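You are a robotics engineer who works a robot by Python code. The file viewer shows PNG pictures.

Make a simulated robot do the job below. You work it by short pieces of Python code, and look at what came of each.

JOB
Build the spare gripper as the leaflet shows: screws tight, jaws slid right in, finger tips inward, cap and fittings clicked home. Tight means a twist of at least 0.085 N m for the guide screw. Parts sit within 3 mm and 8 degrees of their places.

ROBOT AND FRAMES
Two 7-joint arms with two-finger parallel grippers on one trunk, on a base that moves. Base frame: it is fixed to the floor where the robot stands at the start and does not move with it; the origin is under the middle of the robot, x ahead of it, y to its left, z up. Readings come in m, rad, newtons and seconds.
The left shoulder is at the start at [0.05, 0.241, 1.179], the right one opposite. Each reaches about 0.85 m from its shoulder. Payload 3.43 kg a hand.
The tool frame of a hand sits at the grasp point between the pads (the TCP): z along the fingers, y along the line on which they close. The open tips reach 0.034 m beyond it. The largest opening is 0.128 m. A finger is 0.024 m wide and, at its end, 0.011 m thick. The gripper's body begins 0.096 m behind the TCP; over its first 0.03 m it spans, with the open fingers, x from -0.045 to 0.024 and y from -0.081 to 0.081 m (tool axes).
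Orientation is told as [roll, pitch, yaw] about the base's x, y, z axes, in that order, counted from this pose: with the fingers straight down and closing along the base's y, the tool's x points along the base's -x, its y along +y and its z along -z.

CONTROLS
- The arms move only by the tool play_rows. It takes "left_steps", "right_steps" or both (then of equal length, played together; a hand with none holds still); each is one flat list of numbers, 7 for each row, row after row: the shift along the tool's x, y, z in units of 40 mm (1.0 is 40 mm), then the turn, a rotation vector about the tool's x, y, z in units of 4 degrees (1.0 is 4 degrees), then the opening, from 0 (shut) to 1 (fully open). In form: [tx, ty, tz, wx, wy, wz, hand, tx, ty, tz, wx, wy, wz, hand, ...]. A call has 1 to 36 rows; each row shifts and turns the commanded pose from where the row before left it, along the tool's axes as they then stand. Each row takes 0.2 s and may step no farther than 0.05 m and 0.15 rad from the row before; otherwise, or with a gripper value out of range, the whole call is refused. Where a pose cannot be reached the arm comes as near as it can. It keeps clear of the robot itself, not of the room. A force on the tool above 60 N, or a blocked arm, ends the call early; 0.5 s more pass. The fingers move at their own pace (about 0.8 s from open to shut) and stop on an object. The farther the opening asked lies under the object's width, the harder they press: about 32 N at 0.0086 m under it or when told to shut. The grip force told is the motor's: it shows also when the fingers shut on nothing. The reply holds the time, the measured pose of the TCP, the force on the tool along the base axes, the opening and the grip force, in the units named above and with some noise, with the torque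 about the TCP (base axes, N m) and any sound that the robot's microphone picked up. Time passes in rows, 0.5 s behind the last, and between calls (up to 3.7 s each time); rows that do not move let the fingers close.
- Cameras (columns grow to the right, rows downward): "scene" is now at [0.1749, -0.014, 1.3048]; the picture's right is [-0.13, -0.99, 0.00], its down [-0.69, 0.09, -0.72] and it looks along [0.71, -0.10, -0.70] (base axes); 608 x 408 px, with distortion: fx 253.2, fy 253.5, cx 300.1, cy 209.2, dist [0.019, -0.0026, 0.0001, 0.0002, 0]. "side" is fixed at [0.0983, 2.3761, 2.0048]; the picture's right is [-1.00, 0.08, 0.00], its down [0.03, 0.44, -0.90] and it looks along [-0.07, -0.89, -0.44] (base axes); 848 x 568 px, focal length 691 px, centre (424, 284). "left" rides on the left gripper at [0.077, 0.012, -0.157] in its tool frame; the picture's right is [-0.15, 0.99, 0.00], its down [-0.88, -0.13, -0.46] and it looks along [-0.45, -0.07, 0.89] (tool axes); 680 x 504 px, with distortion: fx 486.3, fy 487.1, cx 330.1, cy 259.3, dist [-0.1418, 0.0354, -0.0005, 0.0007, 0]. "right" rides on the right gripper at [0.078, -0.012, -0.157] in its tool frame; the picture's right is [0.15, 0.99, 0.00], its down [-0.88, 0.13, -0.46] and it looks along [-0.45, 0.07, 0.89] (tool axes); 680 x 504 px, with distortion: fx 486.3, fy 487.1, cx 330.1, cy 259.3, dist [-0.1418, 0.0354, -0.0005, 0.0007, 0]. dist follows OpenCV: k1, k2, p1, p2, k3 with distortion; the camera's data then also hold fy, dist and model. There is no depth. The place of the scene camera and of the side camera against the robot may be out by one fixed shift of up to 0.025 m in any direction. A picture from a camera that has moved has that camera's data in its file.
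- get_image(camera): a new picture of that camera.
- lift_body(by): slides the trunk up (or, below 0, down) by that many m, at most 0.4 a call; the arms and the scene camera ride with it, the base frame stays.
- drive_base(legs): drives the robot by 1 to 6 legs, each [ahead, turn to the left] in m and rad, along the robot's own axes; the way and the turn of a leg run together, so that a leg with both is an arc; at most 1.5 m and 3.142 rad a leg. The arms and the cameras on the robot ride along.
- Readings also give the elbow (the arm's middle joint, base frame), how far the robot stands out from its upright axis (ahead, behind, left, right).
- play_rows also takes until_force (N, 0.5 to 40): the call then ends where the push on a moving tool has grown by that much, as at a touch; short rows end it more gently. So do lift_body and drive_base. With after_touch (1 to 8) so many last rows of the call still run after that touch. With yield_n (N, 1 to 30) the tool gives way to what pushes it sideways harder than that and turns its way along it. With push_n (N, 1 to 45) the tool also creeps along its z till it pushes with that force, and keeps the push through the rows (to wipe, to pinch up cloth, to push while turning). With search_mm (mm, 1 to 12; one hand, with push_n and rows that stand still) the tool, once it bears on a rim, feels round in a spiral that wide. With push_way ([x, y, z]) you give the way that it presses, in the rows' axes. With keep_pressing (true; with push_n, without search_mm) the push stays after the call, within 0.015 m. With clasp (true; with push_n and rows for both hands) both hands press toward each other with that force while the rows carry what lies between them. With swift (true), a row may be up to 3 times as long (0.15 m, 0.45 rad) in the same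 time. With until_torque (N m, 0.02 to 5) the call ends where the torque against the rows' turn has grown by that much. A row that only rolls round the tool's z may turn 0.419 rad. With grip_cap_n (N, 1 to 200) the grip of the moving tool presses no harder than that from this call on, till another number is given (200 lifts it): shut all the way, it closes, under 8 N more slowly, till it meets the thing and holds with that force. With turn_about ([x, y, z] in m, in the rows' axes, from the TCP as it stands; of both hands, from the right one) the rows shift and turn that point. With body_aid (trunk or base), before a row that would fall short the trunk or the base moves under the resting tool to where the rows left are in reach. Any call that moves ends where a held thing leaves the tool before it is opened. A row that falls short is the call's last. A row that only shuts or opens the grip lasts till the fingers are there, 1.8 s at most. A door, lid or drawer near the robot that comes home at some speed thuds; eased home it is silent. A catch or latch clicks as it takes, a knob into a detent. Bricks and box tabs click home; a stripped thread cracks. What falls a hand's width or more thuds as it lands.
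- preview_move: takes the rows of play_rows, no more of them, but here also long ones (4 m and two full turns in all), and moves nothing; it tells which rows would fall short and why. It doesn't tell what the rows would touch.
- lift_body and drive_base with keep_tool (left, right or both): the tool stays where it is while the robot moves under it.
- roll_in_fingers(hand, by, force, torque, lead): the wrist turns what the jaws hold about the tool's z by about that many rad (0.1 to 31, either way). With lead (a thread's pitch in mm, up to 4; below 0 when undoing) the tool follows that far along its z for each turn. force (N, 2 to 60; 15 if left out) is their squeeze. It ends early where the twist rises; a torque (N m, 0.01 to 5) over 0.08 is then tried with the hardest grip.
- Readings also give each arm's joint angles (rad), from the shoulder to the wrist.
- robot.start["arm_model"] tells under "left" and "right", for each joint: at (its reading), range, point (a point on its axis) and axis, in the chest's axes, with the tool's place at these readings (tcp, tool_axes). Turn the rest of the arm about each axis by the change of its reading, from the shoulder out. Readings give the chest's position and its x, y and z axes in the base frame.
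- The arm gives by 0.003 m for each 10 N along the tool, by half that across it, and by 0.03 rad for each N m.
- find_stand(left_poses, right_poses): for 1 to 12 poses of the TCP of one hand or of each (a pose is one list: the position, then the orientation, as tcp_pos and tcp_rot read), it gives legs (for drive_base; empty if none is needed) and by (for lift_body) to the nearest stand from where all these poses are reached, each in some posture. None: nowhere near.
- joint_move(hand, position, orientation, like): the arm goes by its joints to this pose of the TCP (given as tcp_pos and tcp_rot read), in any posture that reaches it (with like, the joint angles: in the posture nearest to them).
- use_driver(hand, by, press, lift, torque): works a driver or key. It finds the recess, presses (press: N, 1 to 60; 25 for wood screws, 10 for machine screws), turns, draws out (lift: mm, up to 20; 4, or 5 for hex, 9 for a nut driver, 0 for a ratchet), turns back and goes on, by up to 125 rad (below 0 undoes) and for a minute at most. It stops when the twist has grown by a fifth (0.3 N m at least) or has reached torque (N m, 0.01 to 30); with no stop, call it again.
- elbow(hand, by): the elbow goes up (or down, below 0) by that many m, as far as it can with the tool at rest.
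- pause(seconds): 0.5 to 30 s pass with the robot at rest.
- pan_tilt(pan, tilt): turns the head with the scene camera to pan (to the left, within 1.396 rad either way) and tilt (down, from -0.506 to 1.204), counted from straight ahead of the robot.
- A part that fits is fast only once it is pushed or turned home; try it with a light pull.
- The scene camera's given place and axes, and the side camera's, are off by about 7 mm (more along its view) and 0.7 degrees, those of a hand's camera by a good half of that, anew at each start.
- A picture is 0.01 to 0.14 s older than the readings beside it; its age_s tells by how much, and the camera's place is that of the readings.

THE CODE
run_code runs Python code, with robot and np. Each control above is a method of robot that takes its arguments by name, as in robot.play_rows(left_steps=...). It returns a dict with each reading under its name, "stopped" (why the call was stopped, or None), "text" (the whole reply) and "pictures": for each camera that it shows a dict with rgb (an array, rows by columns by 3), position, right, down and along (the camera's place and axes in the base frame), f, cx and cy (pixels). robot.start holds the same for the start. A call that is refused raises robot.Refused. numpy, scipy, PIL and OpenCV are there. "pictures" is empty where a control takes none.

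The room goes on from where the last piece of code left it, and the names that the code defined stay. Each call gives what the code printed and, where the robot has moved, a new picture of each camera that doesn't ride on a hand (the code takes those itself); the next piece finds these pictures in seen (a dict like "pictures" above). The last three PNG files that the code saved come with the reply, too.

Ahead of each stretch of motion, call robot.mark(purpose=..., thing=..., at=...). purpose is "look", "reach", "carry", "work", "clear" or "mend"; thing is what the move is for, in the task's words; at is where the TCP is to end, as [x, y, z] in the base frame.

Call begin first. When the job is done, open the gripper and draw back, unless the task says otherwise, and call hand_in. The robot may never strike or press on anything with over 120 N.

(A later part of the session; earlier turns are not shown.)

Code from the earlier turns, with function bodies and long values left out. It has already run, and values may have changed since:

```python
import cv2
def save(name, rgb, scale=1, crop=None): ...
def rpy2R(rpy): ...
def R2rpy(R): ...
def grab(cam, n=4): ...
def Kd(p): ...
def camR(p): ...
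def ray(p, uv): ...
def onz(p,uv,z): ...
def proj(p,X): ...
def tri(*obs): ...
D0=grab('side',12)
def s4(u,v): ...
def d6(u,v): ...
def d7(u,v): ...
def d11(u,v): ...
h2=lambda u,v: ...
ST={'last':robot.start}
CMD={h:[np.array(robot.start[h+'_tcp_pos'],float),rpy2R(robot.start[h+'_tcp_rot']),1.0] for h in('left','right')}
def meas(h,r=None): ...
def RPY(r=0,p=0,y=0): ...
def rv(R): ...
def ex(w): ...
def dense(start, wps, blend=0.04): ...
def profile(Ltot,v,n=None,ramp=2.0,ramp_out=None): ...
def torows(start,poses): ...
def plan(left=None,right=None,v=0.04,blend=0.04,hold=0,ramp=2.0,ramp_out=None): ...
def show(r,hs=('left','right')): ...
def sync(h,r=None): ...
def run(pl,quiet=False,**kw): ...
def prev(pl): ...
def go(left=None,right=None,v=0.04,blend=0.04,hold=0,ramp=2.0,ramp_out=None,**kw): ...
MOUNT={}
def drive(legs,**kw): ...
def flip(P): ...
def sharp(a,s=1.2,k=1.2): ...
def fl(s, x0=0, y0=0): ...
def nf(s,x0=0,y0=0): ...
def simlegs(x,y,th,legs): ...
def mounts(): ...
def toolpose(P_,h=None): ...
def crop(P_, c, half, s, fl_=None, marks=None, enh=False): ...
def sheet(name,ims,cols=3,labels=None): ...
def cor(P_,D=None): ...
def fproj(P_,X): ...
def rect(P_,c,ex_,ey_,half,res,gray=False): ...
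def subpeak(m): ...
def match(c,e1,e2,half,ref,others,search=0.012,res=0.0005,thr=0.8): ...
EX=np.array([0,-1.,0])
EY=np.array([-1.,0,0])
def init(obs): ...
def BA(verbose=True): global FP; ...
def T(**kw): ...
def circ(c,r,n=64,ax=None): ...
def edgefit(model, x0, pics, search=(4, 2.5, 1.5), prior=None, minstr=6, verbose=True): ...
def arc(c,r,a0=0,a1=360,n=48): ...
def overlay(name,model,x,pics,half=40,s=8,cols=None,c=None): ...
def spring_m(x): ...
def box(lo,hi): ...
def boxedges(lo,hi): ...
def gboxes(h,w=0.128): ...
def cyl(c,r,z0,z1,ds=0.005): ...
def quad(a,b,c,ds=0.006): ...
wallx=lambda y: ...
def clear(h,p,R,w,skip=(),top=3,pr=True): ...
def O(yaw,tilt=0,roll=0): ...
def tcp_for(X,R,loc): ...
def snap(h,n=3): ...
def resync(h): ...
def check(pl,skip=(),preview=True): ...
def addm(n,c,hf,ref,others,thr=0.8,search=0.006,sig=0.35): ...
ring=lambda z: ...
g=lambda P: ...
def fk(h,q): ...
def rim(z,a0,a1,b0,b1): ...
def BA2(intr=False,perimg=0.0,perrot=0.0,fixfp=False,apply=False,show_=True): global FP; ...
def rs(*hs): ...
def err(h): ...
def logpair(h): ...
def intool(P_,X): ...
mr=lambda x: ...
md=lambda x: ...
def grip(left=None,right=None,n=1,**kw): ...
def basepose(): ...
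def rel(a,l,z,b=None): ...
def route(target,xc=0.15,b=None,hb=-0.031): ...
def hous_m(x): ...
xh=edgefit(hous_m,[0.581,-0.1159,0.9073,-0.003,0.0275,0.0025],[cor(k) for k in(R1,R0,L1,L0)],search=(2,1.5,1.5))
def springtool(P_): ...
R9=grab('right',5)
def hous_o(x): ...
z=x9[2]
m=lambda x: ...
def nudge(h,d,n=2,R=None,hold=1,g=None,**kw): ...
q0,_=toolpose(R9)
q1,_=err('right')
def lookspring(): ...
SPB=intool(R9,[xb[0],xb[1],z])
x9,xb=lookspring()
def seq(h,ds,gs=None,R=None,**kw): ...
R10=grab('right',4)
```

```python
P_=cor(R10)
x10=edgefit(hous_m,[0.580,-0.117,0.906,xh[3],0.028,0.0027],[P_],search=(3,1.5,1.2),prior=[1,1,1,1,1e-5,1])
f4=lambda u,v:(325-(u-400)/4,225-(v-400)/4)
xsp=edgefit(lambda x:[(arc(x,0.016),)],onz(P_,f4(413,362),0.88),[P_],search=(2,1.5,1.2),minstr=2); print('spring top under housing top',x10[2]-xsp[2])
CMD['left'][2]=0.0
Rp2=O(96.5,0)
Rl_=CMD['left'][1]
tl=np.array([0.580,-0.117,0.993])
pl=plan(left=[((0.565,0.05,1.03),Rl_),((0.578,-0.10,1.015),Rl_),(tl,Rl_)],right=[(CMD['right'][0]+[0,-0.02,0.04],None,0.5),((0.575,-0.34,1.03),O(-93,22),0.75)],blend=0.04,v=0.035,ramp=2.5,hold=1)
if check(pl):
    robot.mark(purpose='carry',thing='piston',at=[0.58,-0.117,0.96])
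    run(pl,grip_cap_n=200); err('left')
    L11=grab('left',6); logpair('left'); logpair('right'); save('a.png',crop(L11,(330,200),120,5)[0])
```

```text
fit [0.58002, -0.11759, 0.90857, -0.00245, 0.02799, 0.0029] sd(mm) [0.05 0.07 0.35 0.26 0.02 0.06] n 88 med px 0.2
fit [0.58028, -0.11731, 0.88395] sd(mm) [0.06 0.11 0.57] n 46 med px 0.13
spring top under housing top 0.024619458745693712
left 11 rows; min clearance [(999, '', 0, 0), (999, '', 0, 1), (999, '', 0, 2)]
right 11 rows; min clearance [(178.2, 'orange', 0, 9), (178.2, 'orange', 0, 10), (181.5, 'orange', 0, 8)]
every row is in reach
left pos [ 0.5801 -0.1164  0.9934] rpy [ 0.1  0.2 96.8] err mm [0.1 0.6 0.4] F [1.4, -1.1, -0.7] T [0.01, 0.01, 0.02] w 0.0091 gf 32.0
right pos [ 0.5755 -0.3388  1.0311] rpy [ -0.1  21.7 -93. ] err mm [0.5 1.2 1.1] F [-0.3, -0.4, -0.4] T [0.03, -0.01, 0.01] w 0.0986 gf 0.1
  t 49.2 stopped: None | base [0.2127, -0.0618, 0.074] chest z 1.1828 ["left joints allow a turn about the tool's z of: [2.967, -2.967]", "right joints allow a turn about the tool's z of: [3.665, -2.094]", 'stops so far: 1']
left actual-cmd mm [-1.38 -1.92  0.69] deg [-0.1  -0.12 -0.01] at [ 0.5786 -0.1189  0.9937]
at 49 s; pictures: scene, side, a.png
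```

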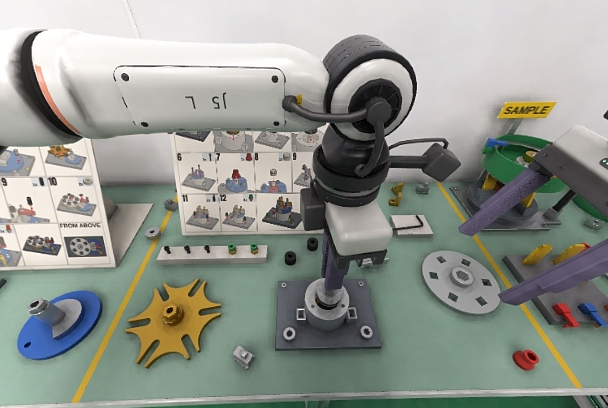

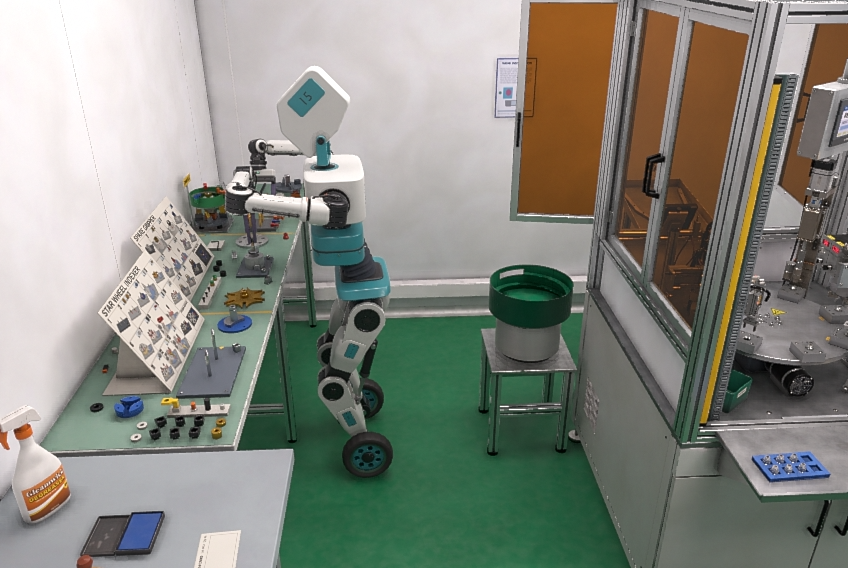

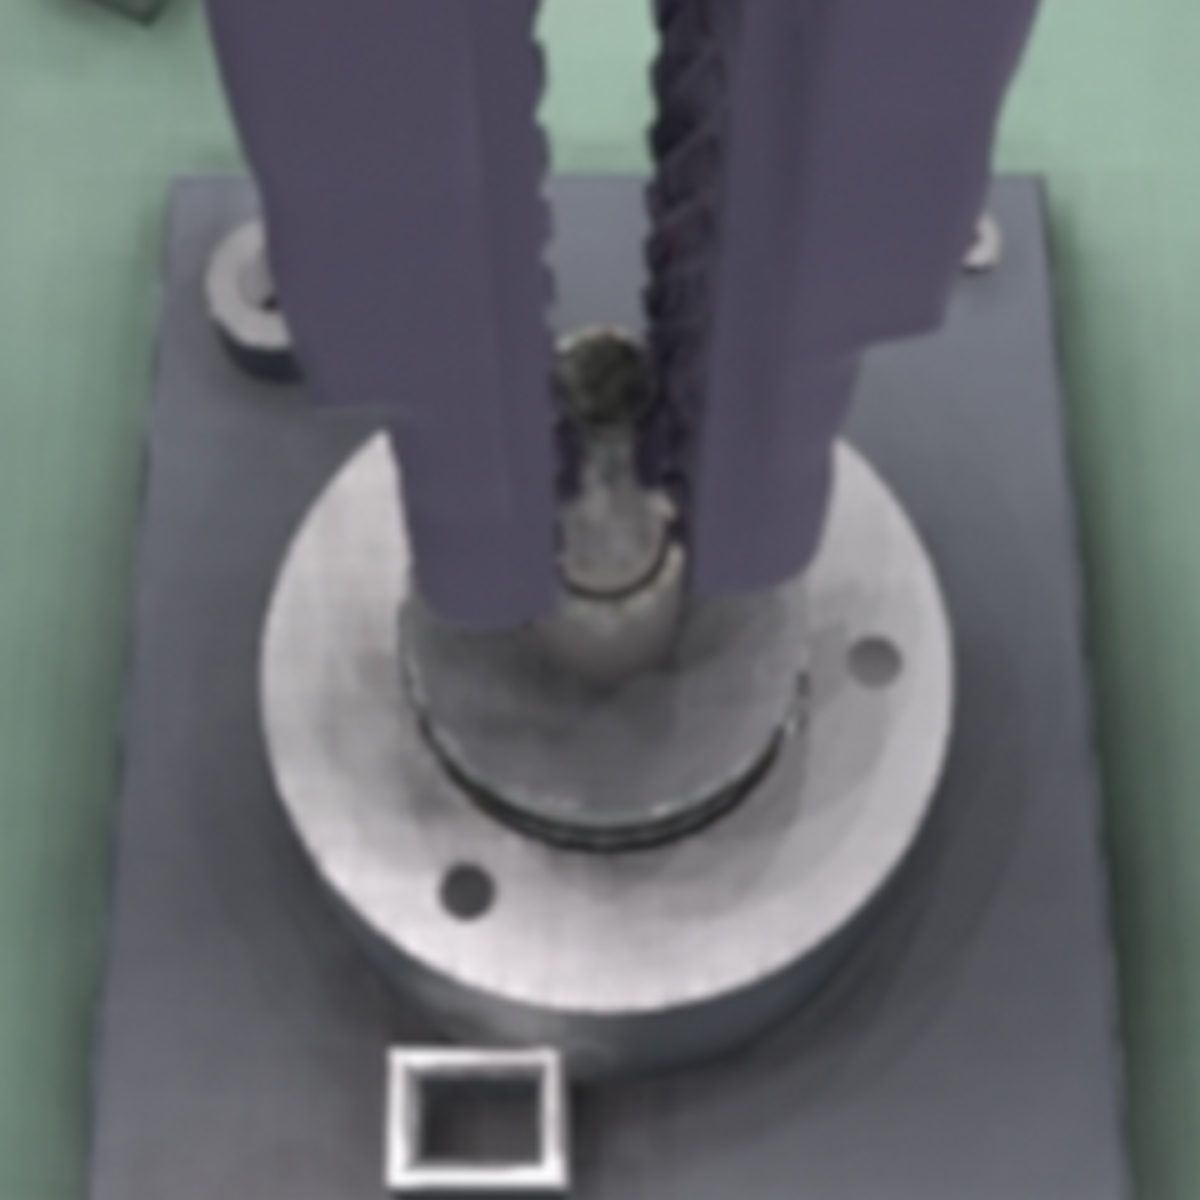

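```python
HC=np.array([0.580,-0.117,0.906]); HANG=np.radians(-1.3)
def hpt(a,r,z=0): return HC+np.array([r*np.cos(HANG+np.radians(a)),r*np.sin(HANG+np.radians(a)),z])
def anchor(P_,parts,prior=(0.004,0.004,0.002),search=(4,2,1.2),d0=(0,0,0),minstr=5,verbose=True):
    # shift the camera so that the fixed model (list of polylines) fits; returns corrected picture
    Q=cor(P_) if not P_.get('corrected') else dict(P_)
    d=edgefit(lambda x:[(pt[0]+x,)+tuple(pt[1:]) for pt in parts],d0,[Q],search=search,prior=prior,verbose=verbose,minstr=minstr)
    Q=dict(Q); Q['position']=Q['position']-d; Q['shift']=d; Q['corrected']=True; Q['tool']=(toolpose(P_)[0]-d,toolpose(P_)[1]) if P_['cam'] in MOUNT else None
    return Q
A=anchor(L11,[(arc(HC,0.036,135,405,80),),(arc(hpt(0,0.028),0.0028,n=14),),(arc(hpt(240,0.028),0.0028,n=14),)])
S11=grab('scene',12)
B=anchor(S11,[(arc(HC,0.036,50,310,80),)],prior=(0.004,0.004,0.001),search=(2.5,1.5,1.2))
print('tool',A['tool'][0])
c0=A['tool'][0]+[0,0,-0.066]
md=lambda x:[(arc(x[:3],x[3],200,350),[0]),]
x=edgefit(md,np.r_[c0,0.0196],[A],search=(2,1.5,1.2),prior=[1,1,0.0005,1],minstr=3)
mm=lambda x:[(arc(x[:3],x[3]),),(arc(x[:3]-[0,0,0.012],x[3]),),(arc(HC,0.036),),(arc(HC,0.02),)]
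sheet('a.png',[crop(A,fproj(A,x[:3])[0],70,6,marks=[fproj(A,m[0]) for m in mm(x)])[0],crop(B,fproj(B,x[:3])[0],28,15,marks=[fproj(B,m[0]) for m in mm(x)])[0],crop(A,fproj(A,x[:3])[0],70,6,enh=True)[0],crop(B,fproj(B,x[:3])[0],28,15,enh=True)[0]],2)
```

```text
fit [-0.00114, 0.0002, -7e-05] sd(mm) [0.03 0.05 0.18] n 110 med px 0.07
fit [-0.00059, 0.00168, 0.00033] sd(mm) [0.36 0.15 0.81] n 79 med px 0.07
tool [ 0.5798 -0.1191  0.9938]
fit [0.57963, -0.12108, 0.92776, 0.01891] sd(mm) [0.06 0.23 0.5  0.14] n 49 med px 0.08
at 49 s; pictures: a.png
```

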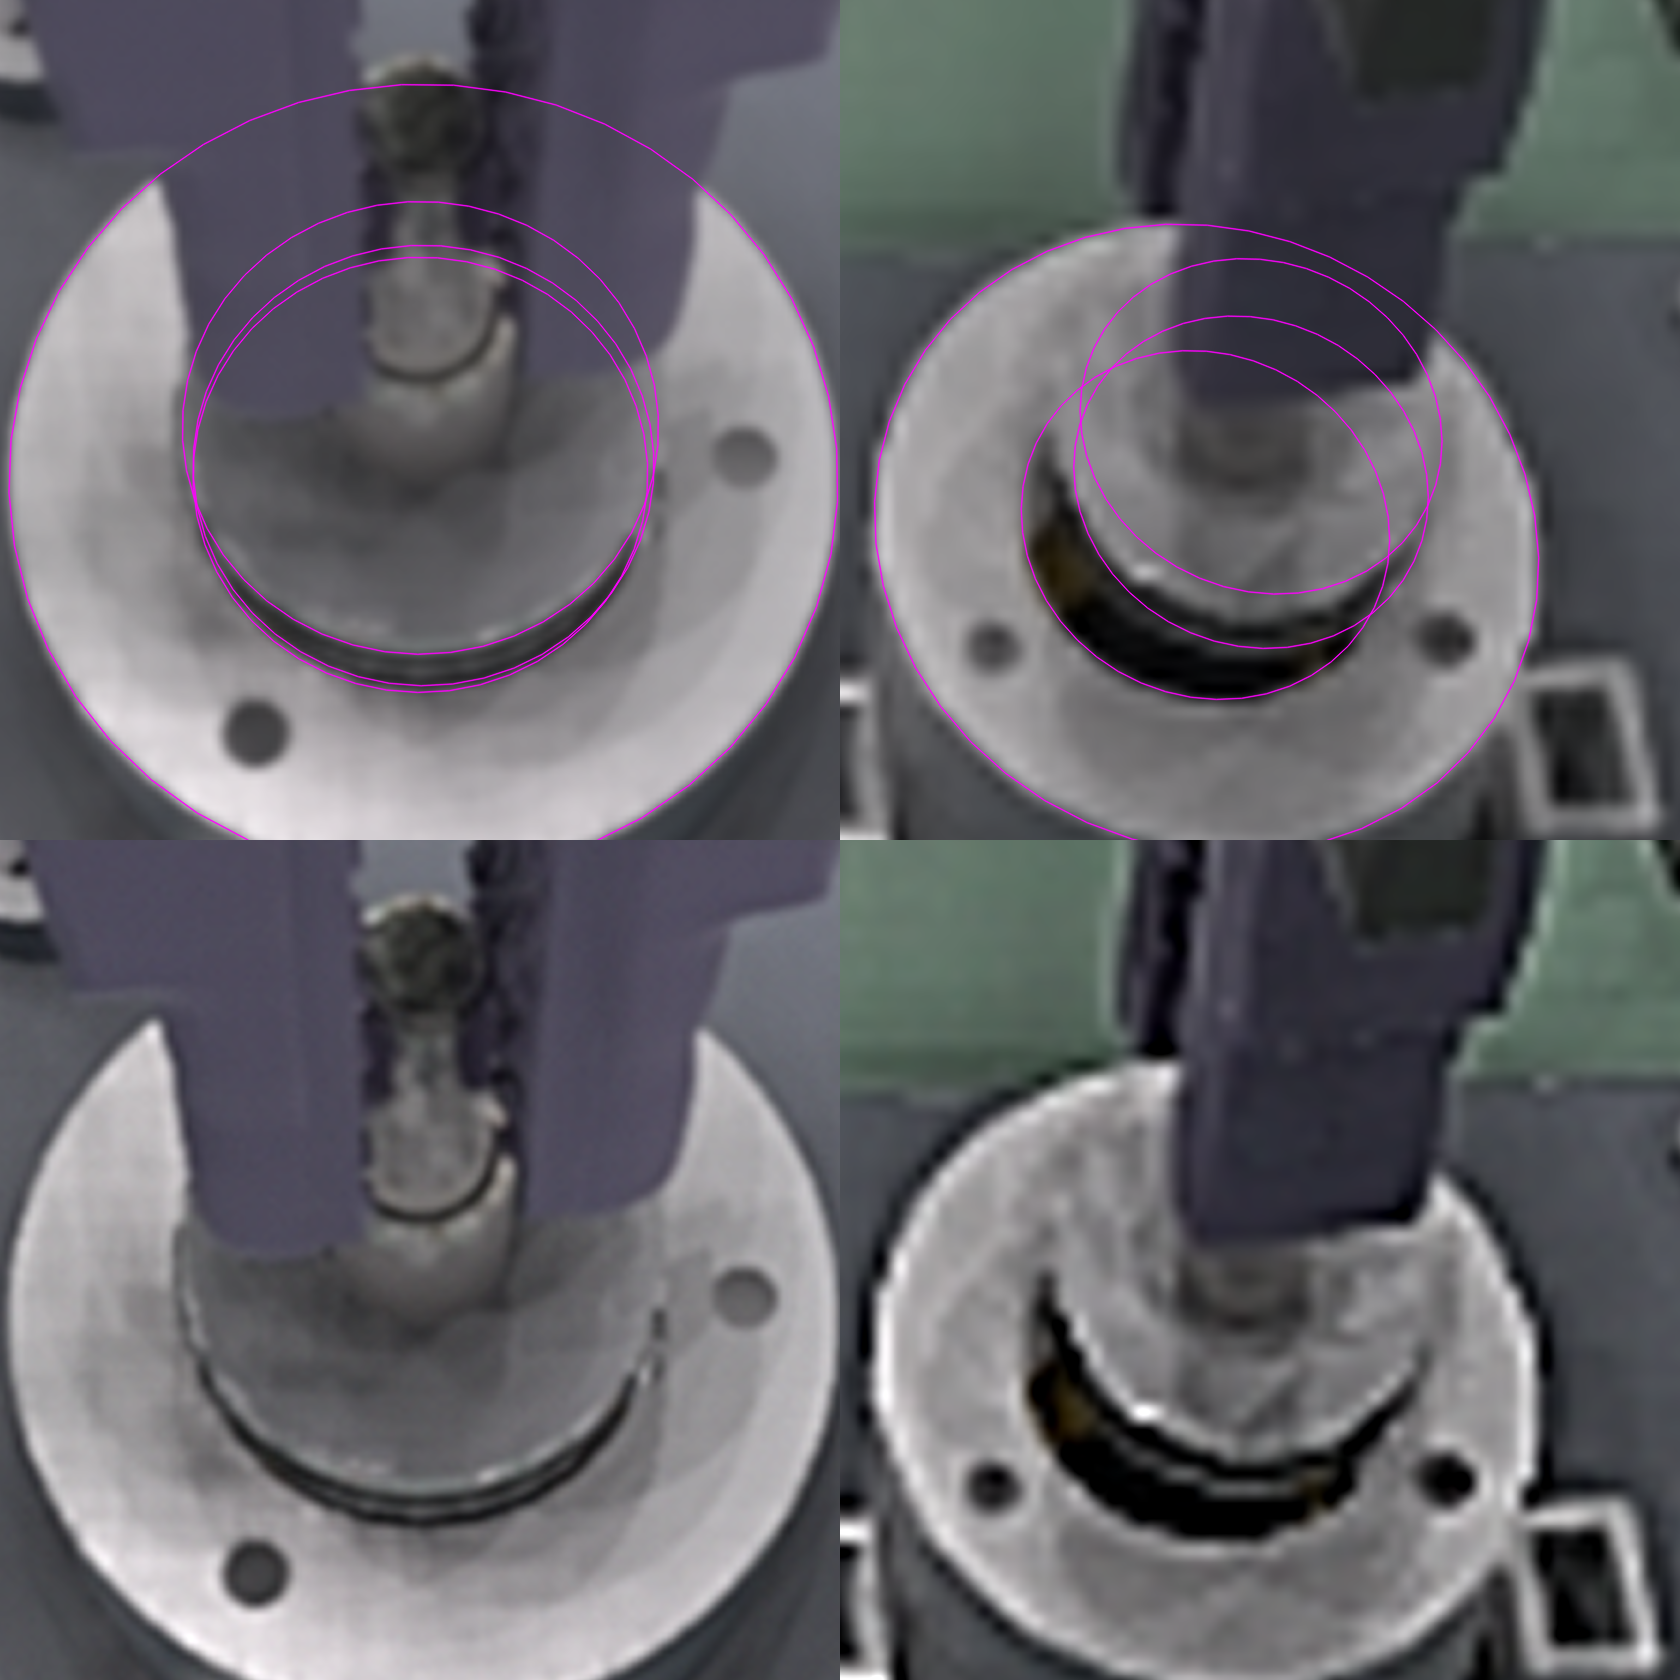

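```python
md=lambda x:[(arc(x[:3],x[3],195,355),[0]),(arc(x[:3],x[3],105,235),[1])]
x=edgefit(md,[0.5797,-0.1195,0.9245,0.0195],[A,B],search=(1.0,0.8,0.8),prior=[1,1,1,0.0002],minstr=3)
overlay('a.png',md,x,[A,B],half=[70,28],s=6)
print('offset mm',(x[:3]-HC)*1e3)
```

```text
fit [0.57968, -0.11948, 0.92324, 0.01931] sd(mm) [0.06 0.09 0.35 0.1 ] n 96 med px 0.09
offset mm [-0.3152 -2.4805 17.2408]
at 49 s; pictures: a.png
```

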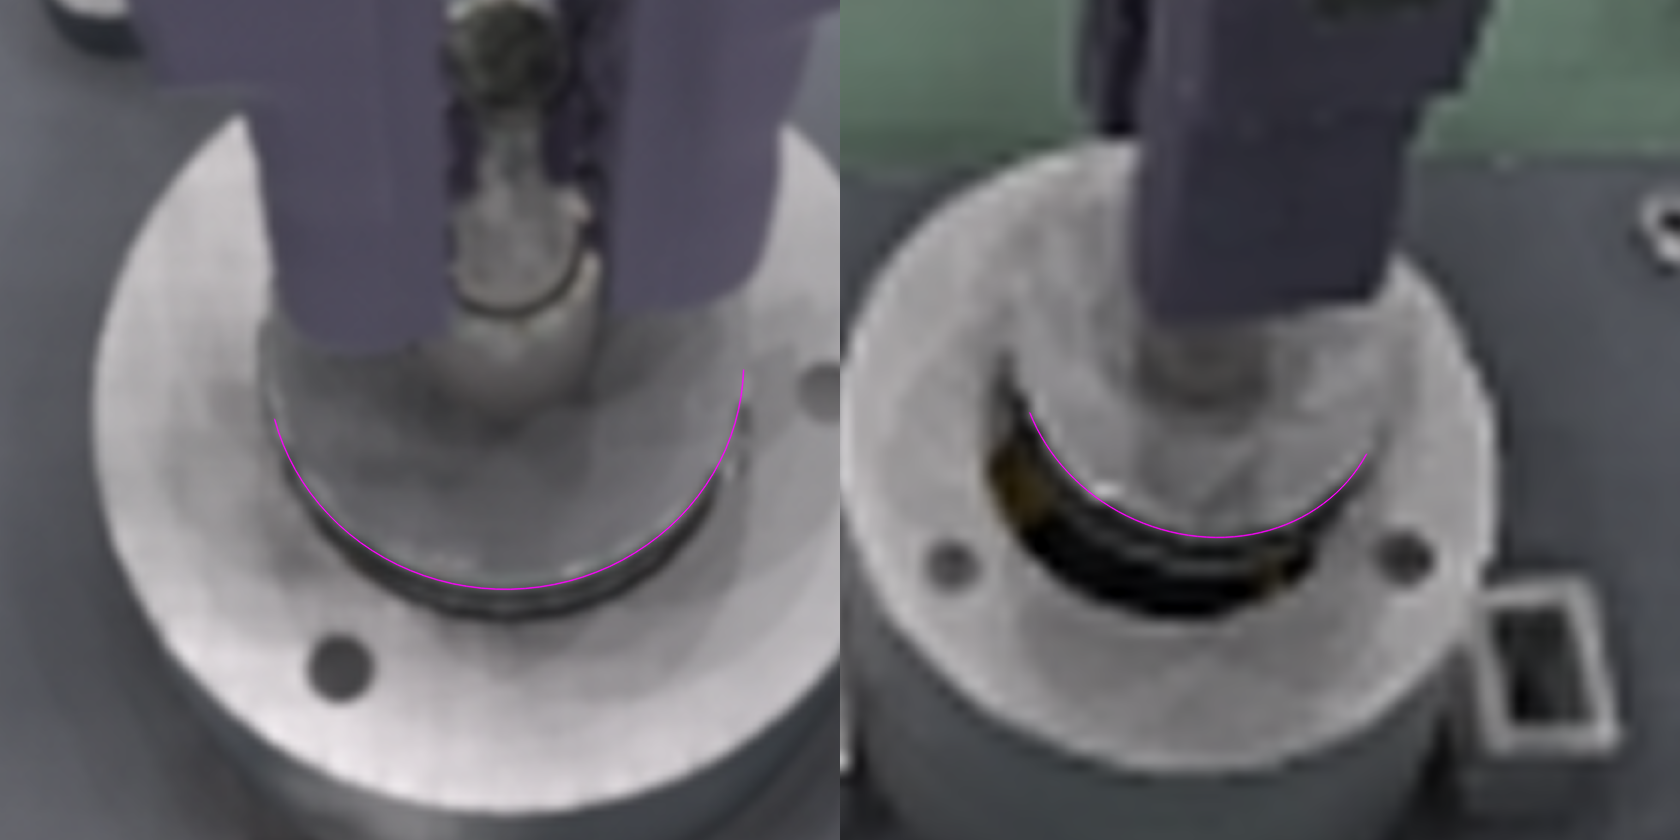

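```python
dx,dy=0.0003,0.0024
zs=[-0.002,-0.005,-0.007,-0.009,-0.011,-0.013,-0.016,-0.020,-0.025,-0.029,-0.032,-0.034,-0.036,-0.038]
r=seq('left',[(dx*min(1,(i+1)/2),dy*min(1,(i+1)/2),z) for i,z in enumerate(zs)],until_force=4)
L12=grab('left',4); save('a.png',crop(L12,(330,200),120,4)[0])
```

```text
left pos [ 0.5798 -0.1134  0.9619] rpy [ 0.1  0.5 96.8] err mm [-0.5  1.2  6.9] F [0.1, -1.0, -0.9] T [-0.04, -0.01, -0.01] w 0.0091 gf 32.0
  t 52.3 stopped: stopped in row 13 (left hand): the force on the tool changed by as much as was asked; the commanded pose now lies on the row's line, as far along as the tool got | base [0.2127, -0.0618, 0.074] chest z 1.1828 ["left joints allow a turn about the tool's z of: [2.967, -2.967]", 'stops so far: 1', "stopped in row 13 (left hand): the force on the tool changed by as much as was asked; the commanded pose now lies on the row's line, as far along as the tool got"]
at 52 s; pictures: scene, side, a.png
```

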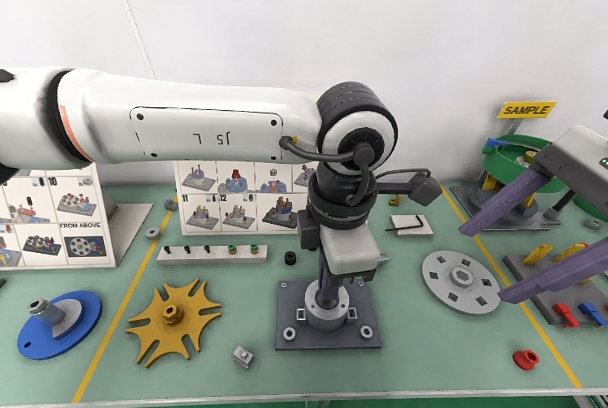

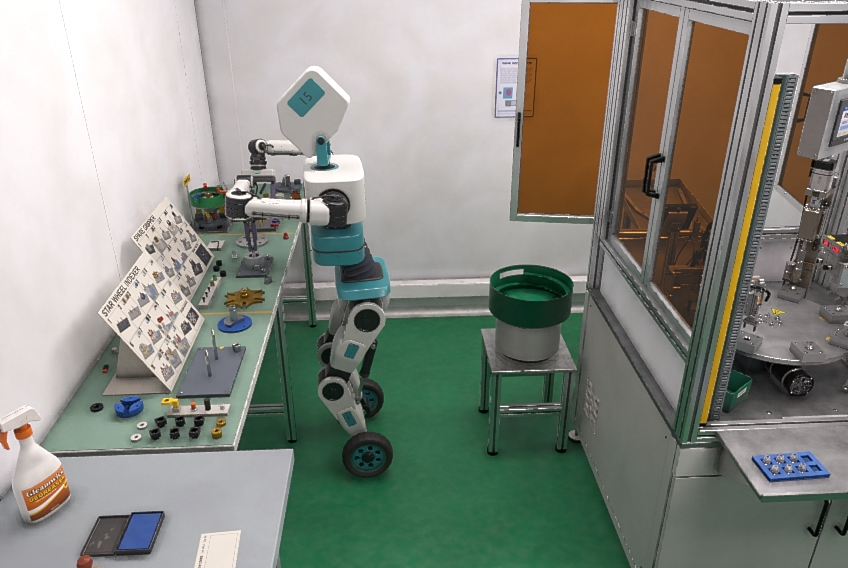

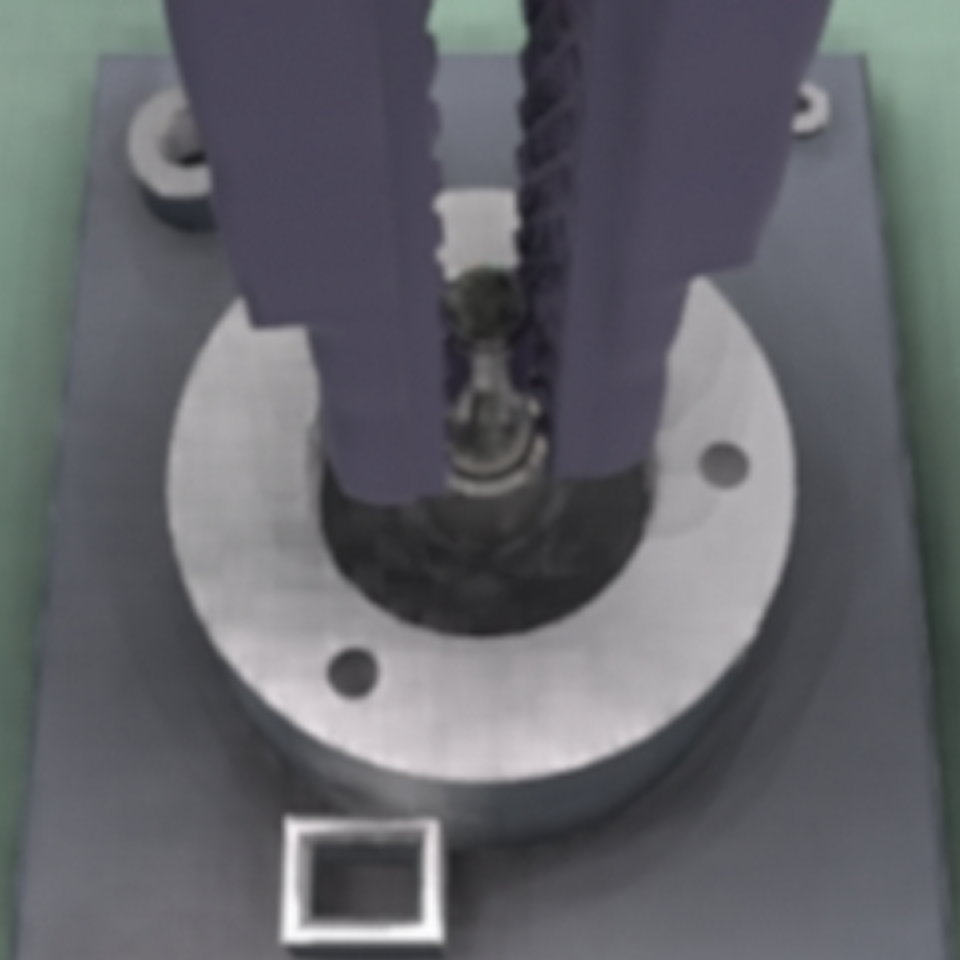

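```python
robot.mark(purpose='clear',thing='piston',at=[0.55,0.17,1.05])
r=grip(left=0.3,n=1,quiet=True)
L13=grab('left',5)
go(left=[(CMD['left'][0]+[0,0,0.05],None,0.5),(rel(0.36,0.24,1.05),O(110,10),0.6)],blend=0.035,v=0.04)
S13=grab('scene',10)
A=anchor(L13,[(arc(HC,0.036,150,390,80),),(arc(hpt(0,0.028),0.0028,n=14),),(arc(hpt(240,0.028),0.0028,n=14),)])
B=anchor(S13,[(arc(HC,0.036,50,310,80),)],prior=(0.004,0.004,0.001),search=(2.5,1.5,1.2))
mk=lambda P_:[fproj(P_,arc(HC+[0,0,0.04],0.005))]
sheet('a.png',[crop(A,fproj(A,HC+[0,0,0.01])[0],90,4.5,marks=mk(A))[0],crop(B,fproj(B,HC+[0,0,0.01])[0],30,13.5,marks=mk(B))[0]],2)
for z in(0.7,0.75,0.8,0.85): print('table corner',z,onz(D0,(293,450),z))
print(ST['last']['stands out'])
```

```text
left pos [0.5532 0.2042 1.0505] rpy [  0.2   9.9 110.1] err mm [-0.2 -0.2  0.5] F [0.3, -0.6, -0.7] T [0.02, 0.01, 0.01] w 0.0763 gf 0.1
  t 56.1 stopped: None | base [0.2127, -0.0618, 0.074] chest z 1.1847 ["left joints allow a turn about the tool's z of: [2.793, -3.316]", 'stops so far: 1']
fit [-0.00155, 0.00086, 3e-05] sd(mm) [0.03 0.05 0.23] n 90 med px 0.07
fit [-0.00062, 0.00172, 0.00022] sd(mm) [0.34 0.15 0.75] n 83 med px 0.07
table corner 0.7 [0.3537 0.792  0.7   ]
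table corner 0.75 [0.3439 0.8527 0.75  ]
table corner 0.8 [0.3341 0.9134 0.8   ]
table corner 0.85 [0.3243 0.9741 0.85  ]
[0.425, 0.28, 0.583, 0.612]
at 56 s; pictures: scene, side, a.png
```

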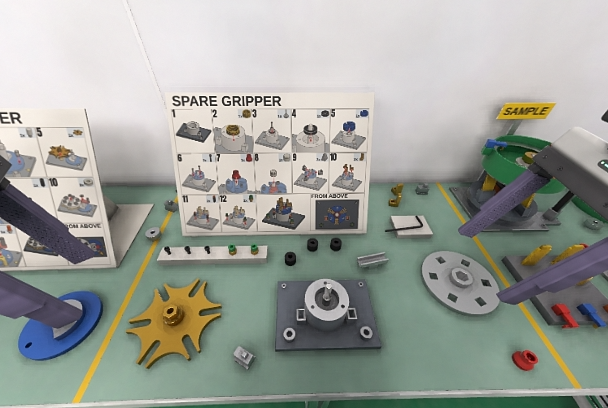

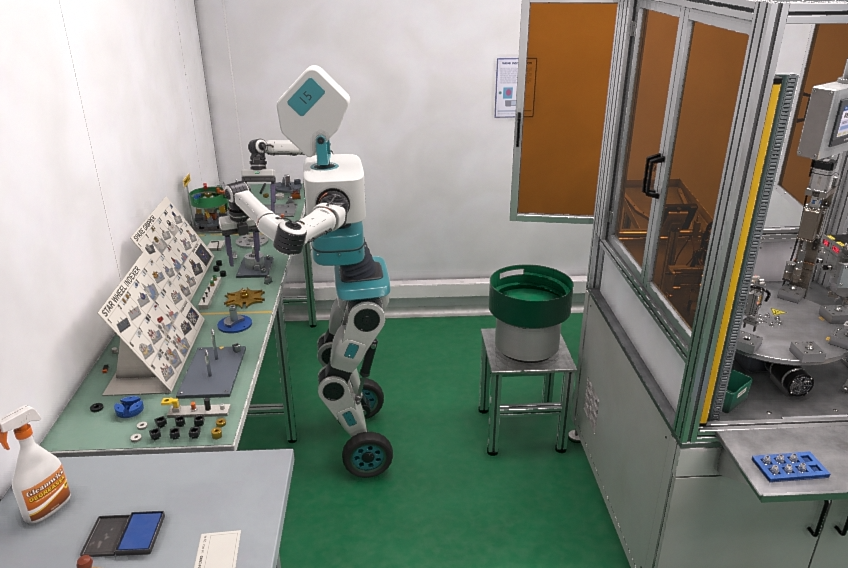

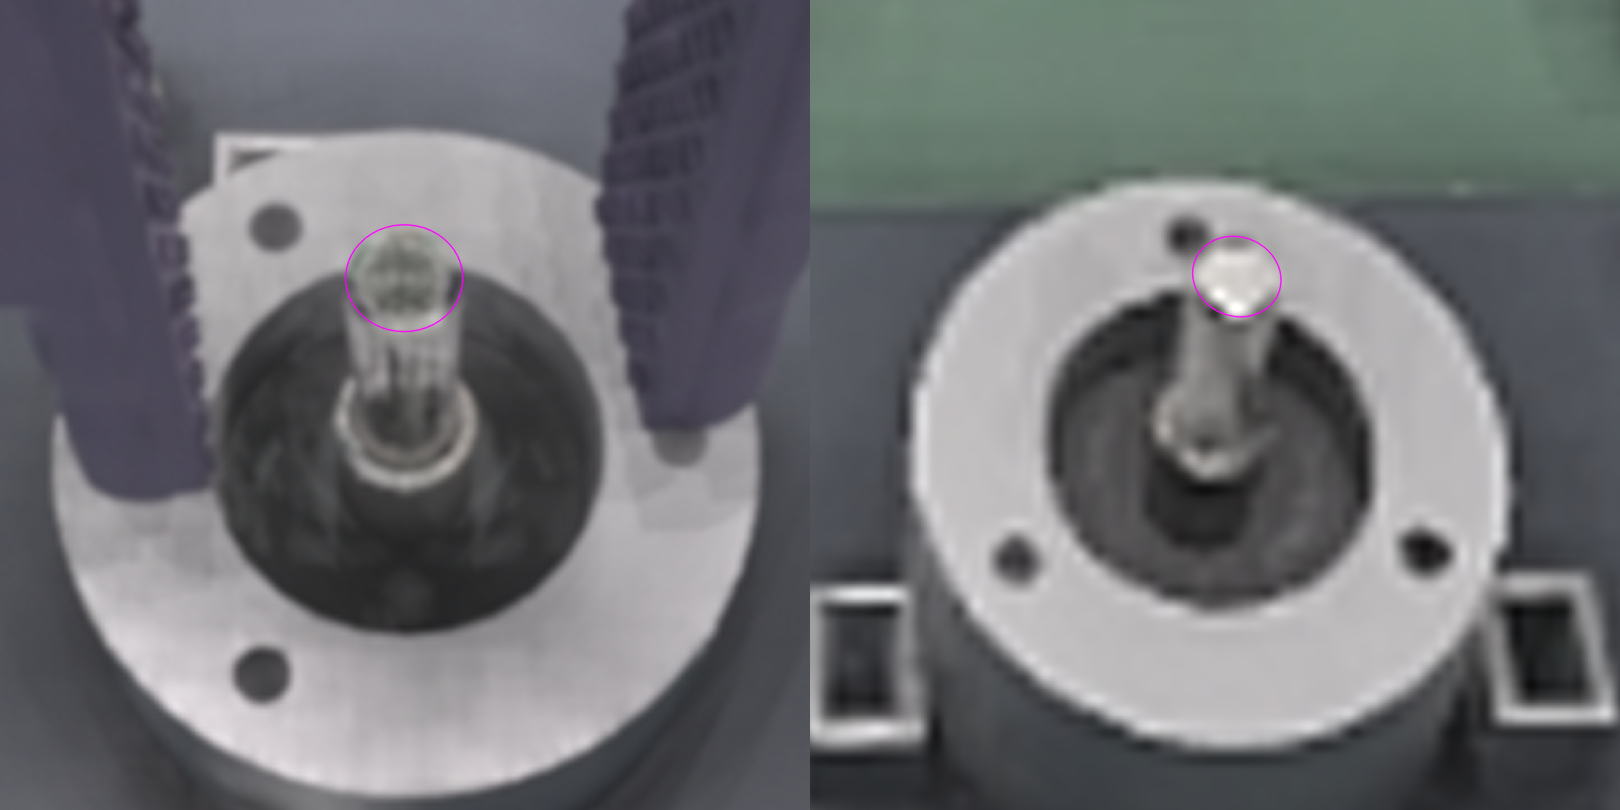

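```python
legs=route((0.265,0.665,-0.03),0.15); print(legs,simlegs(*basepose(),legs))
robot.mark(purpose='reach',thing='seal and guide',at=[0.63,0.89,1.05])
r=drive(legs)
L14=grab('left',4); R14=grab('right',4); S14=grab('scene',10); D14=grab('side',10)
save('a.png',S14['rgb'],2.6); save('b.png',flip(L14),2); save('c.png',flip(R14),2)
```

```text
[[-0.10200154867463038, 1.4680328689381068], [0.7018295892517166, 0.0], [0.14822990796172844, -1.5697963267948967]] [ 0.265  0.665 -0.03 ]
left pos [0.6172 0.9092 1.0494] rpy [  0.2   9.8 105.5] err mm [0. 0. 0.] F [0.2, 0.6, 0.4] T [0.05, -0.01, 0.01] w 0.0763 gf 0.0
right pos [0.5953 0.3669 1.0312] rpy [  0.   21.8 -97.6] err mm [0. 0. 0.] F [0.1, 0.2, 0.3] T [0.03, -0.01, 0.0] w 0.0956 gf 0.0
  t 67.3 stopped: None | base [0.2561, 0.6767, -0.008] chest z 1.1851 ['stops so far: 1']
stands out [0.426, 0.28, 0.582, 0.612] chest [0.2549, 0.6734, 1.1851] [[1.0, -0.0096, -0.0002], [0.0096, 1.0, 0.0001], [0.0002, -0.0001, 1.0]]
at 67 s; pictures: scene, side, a.png, b.png, c.png
```

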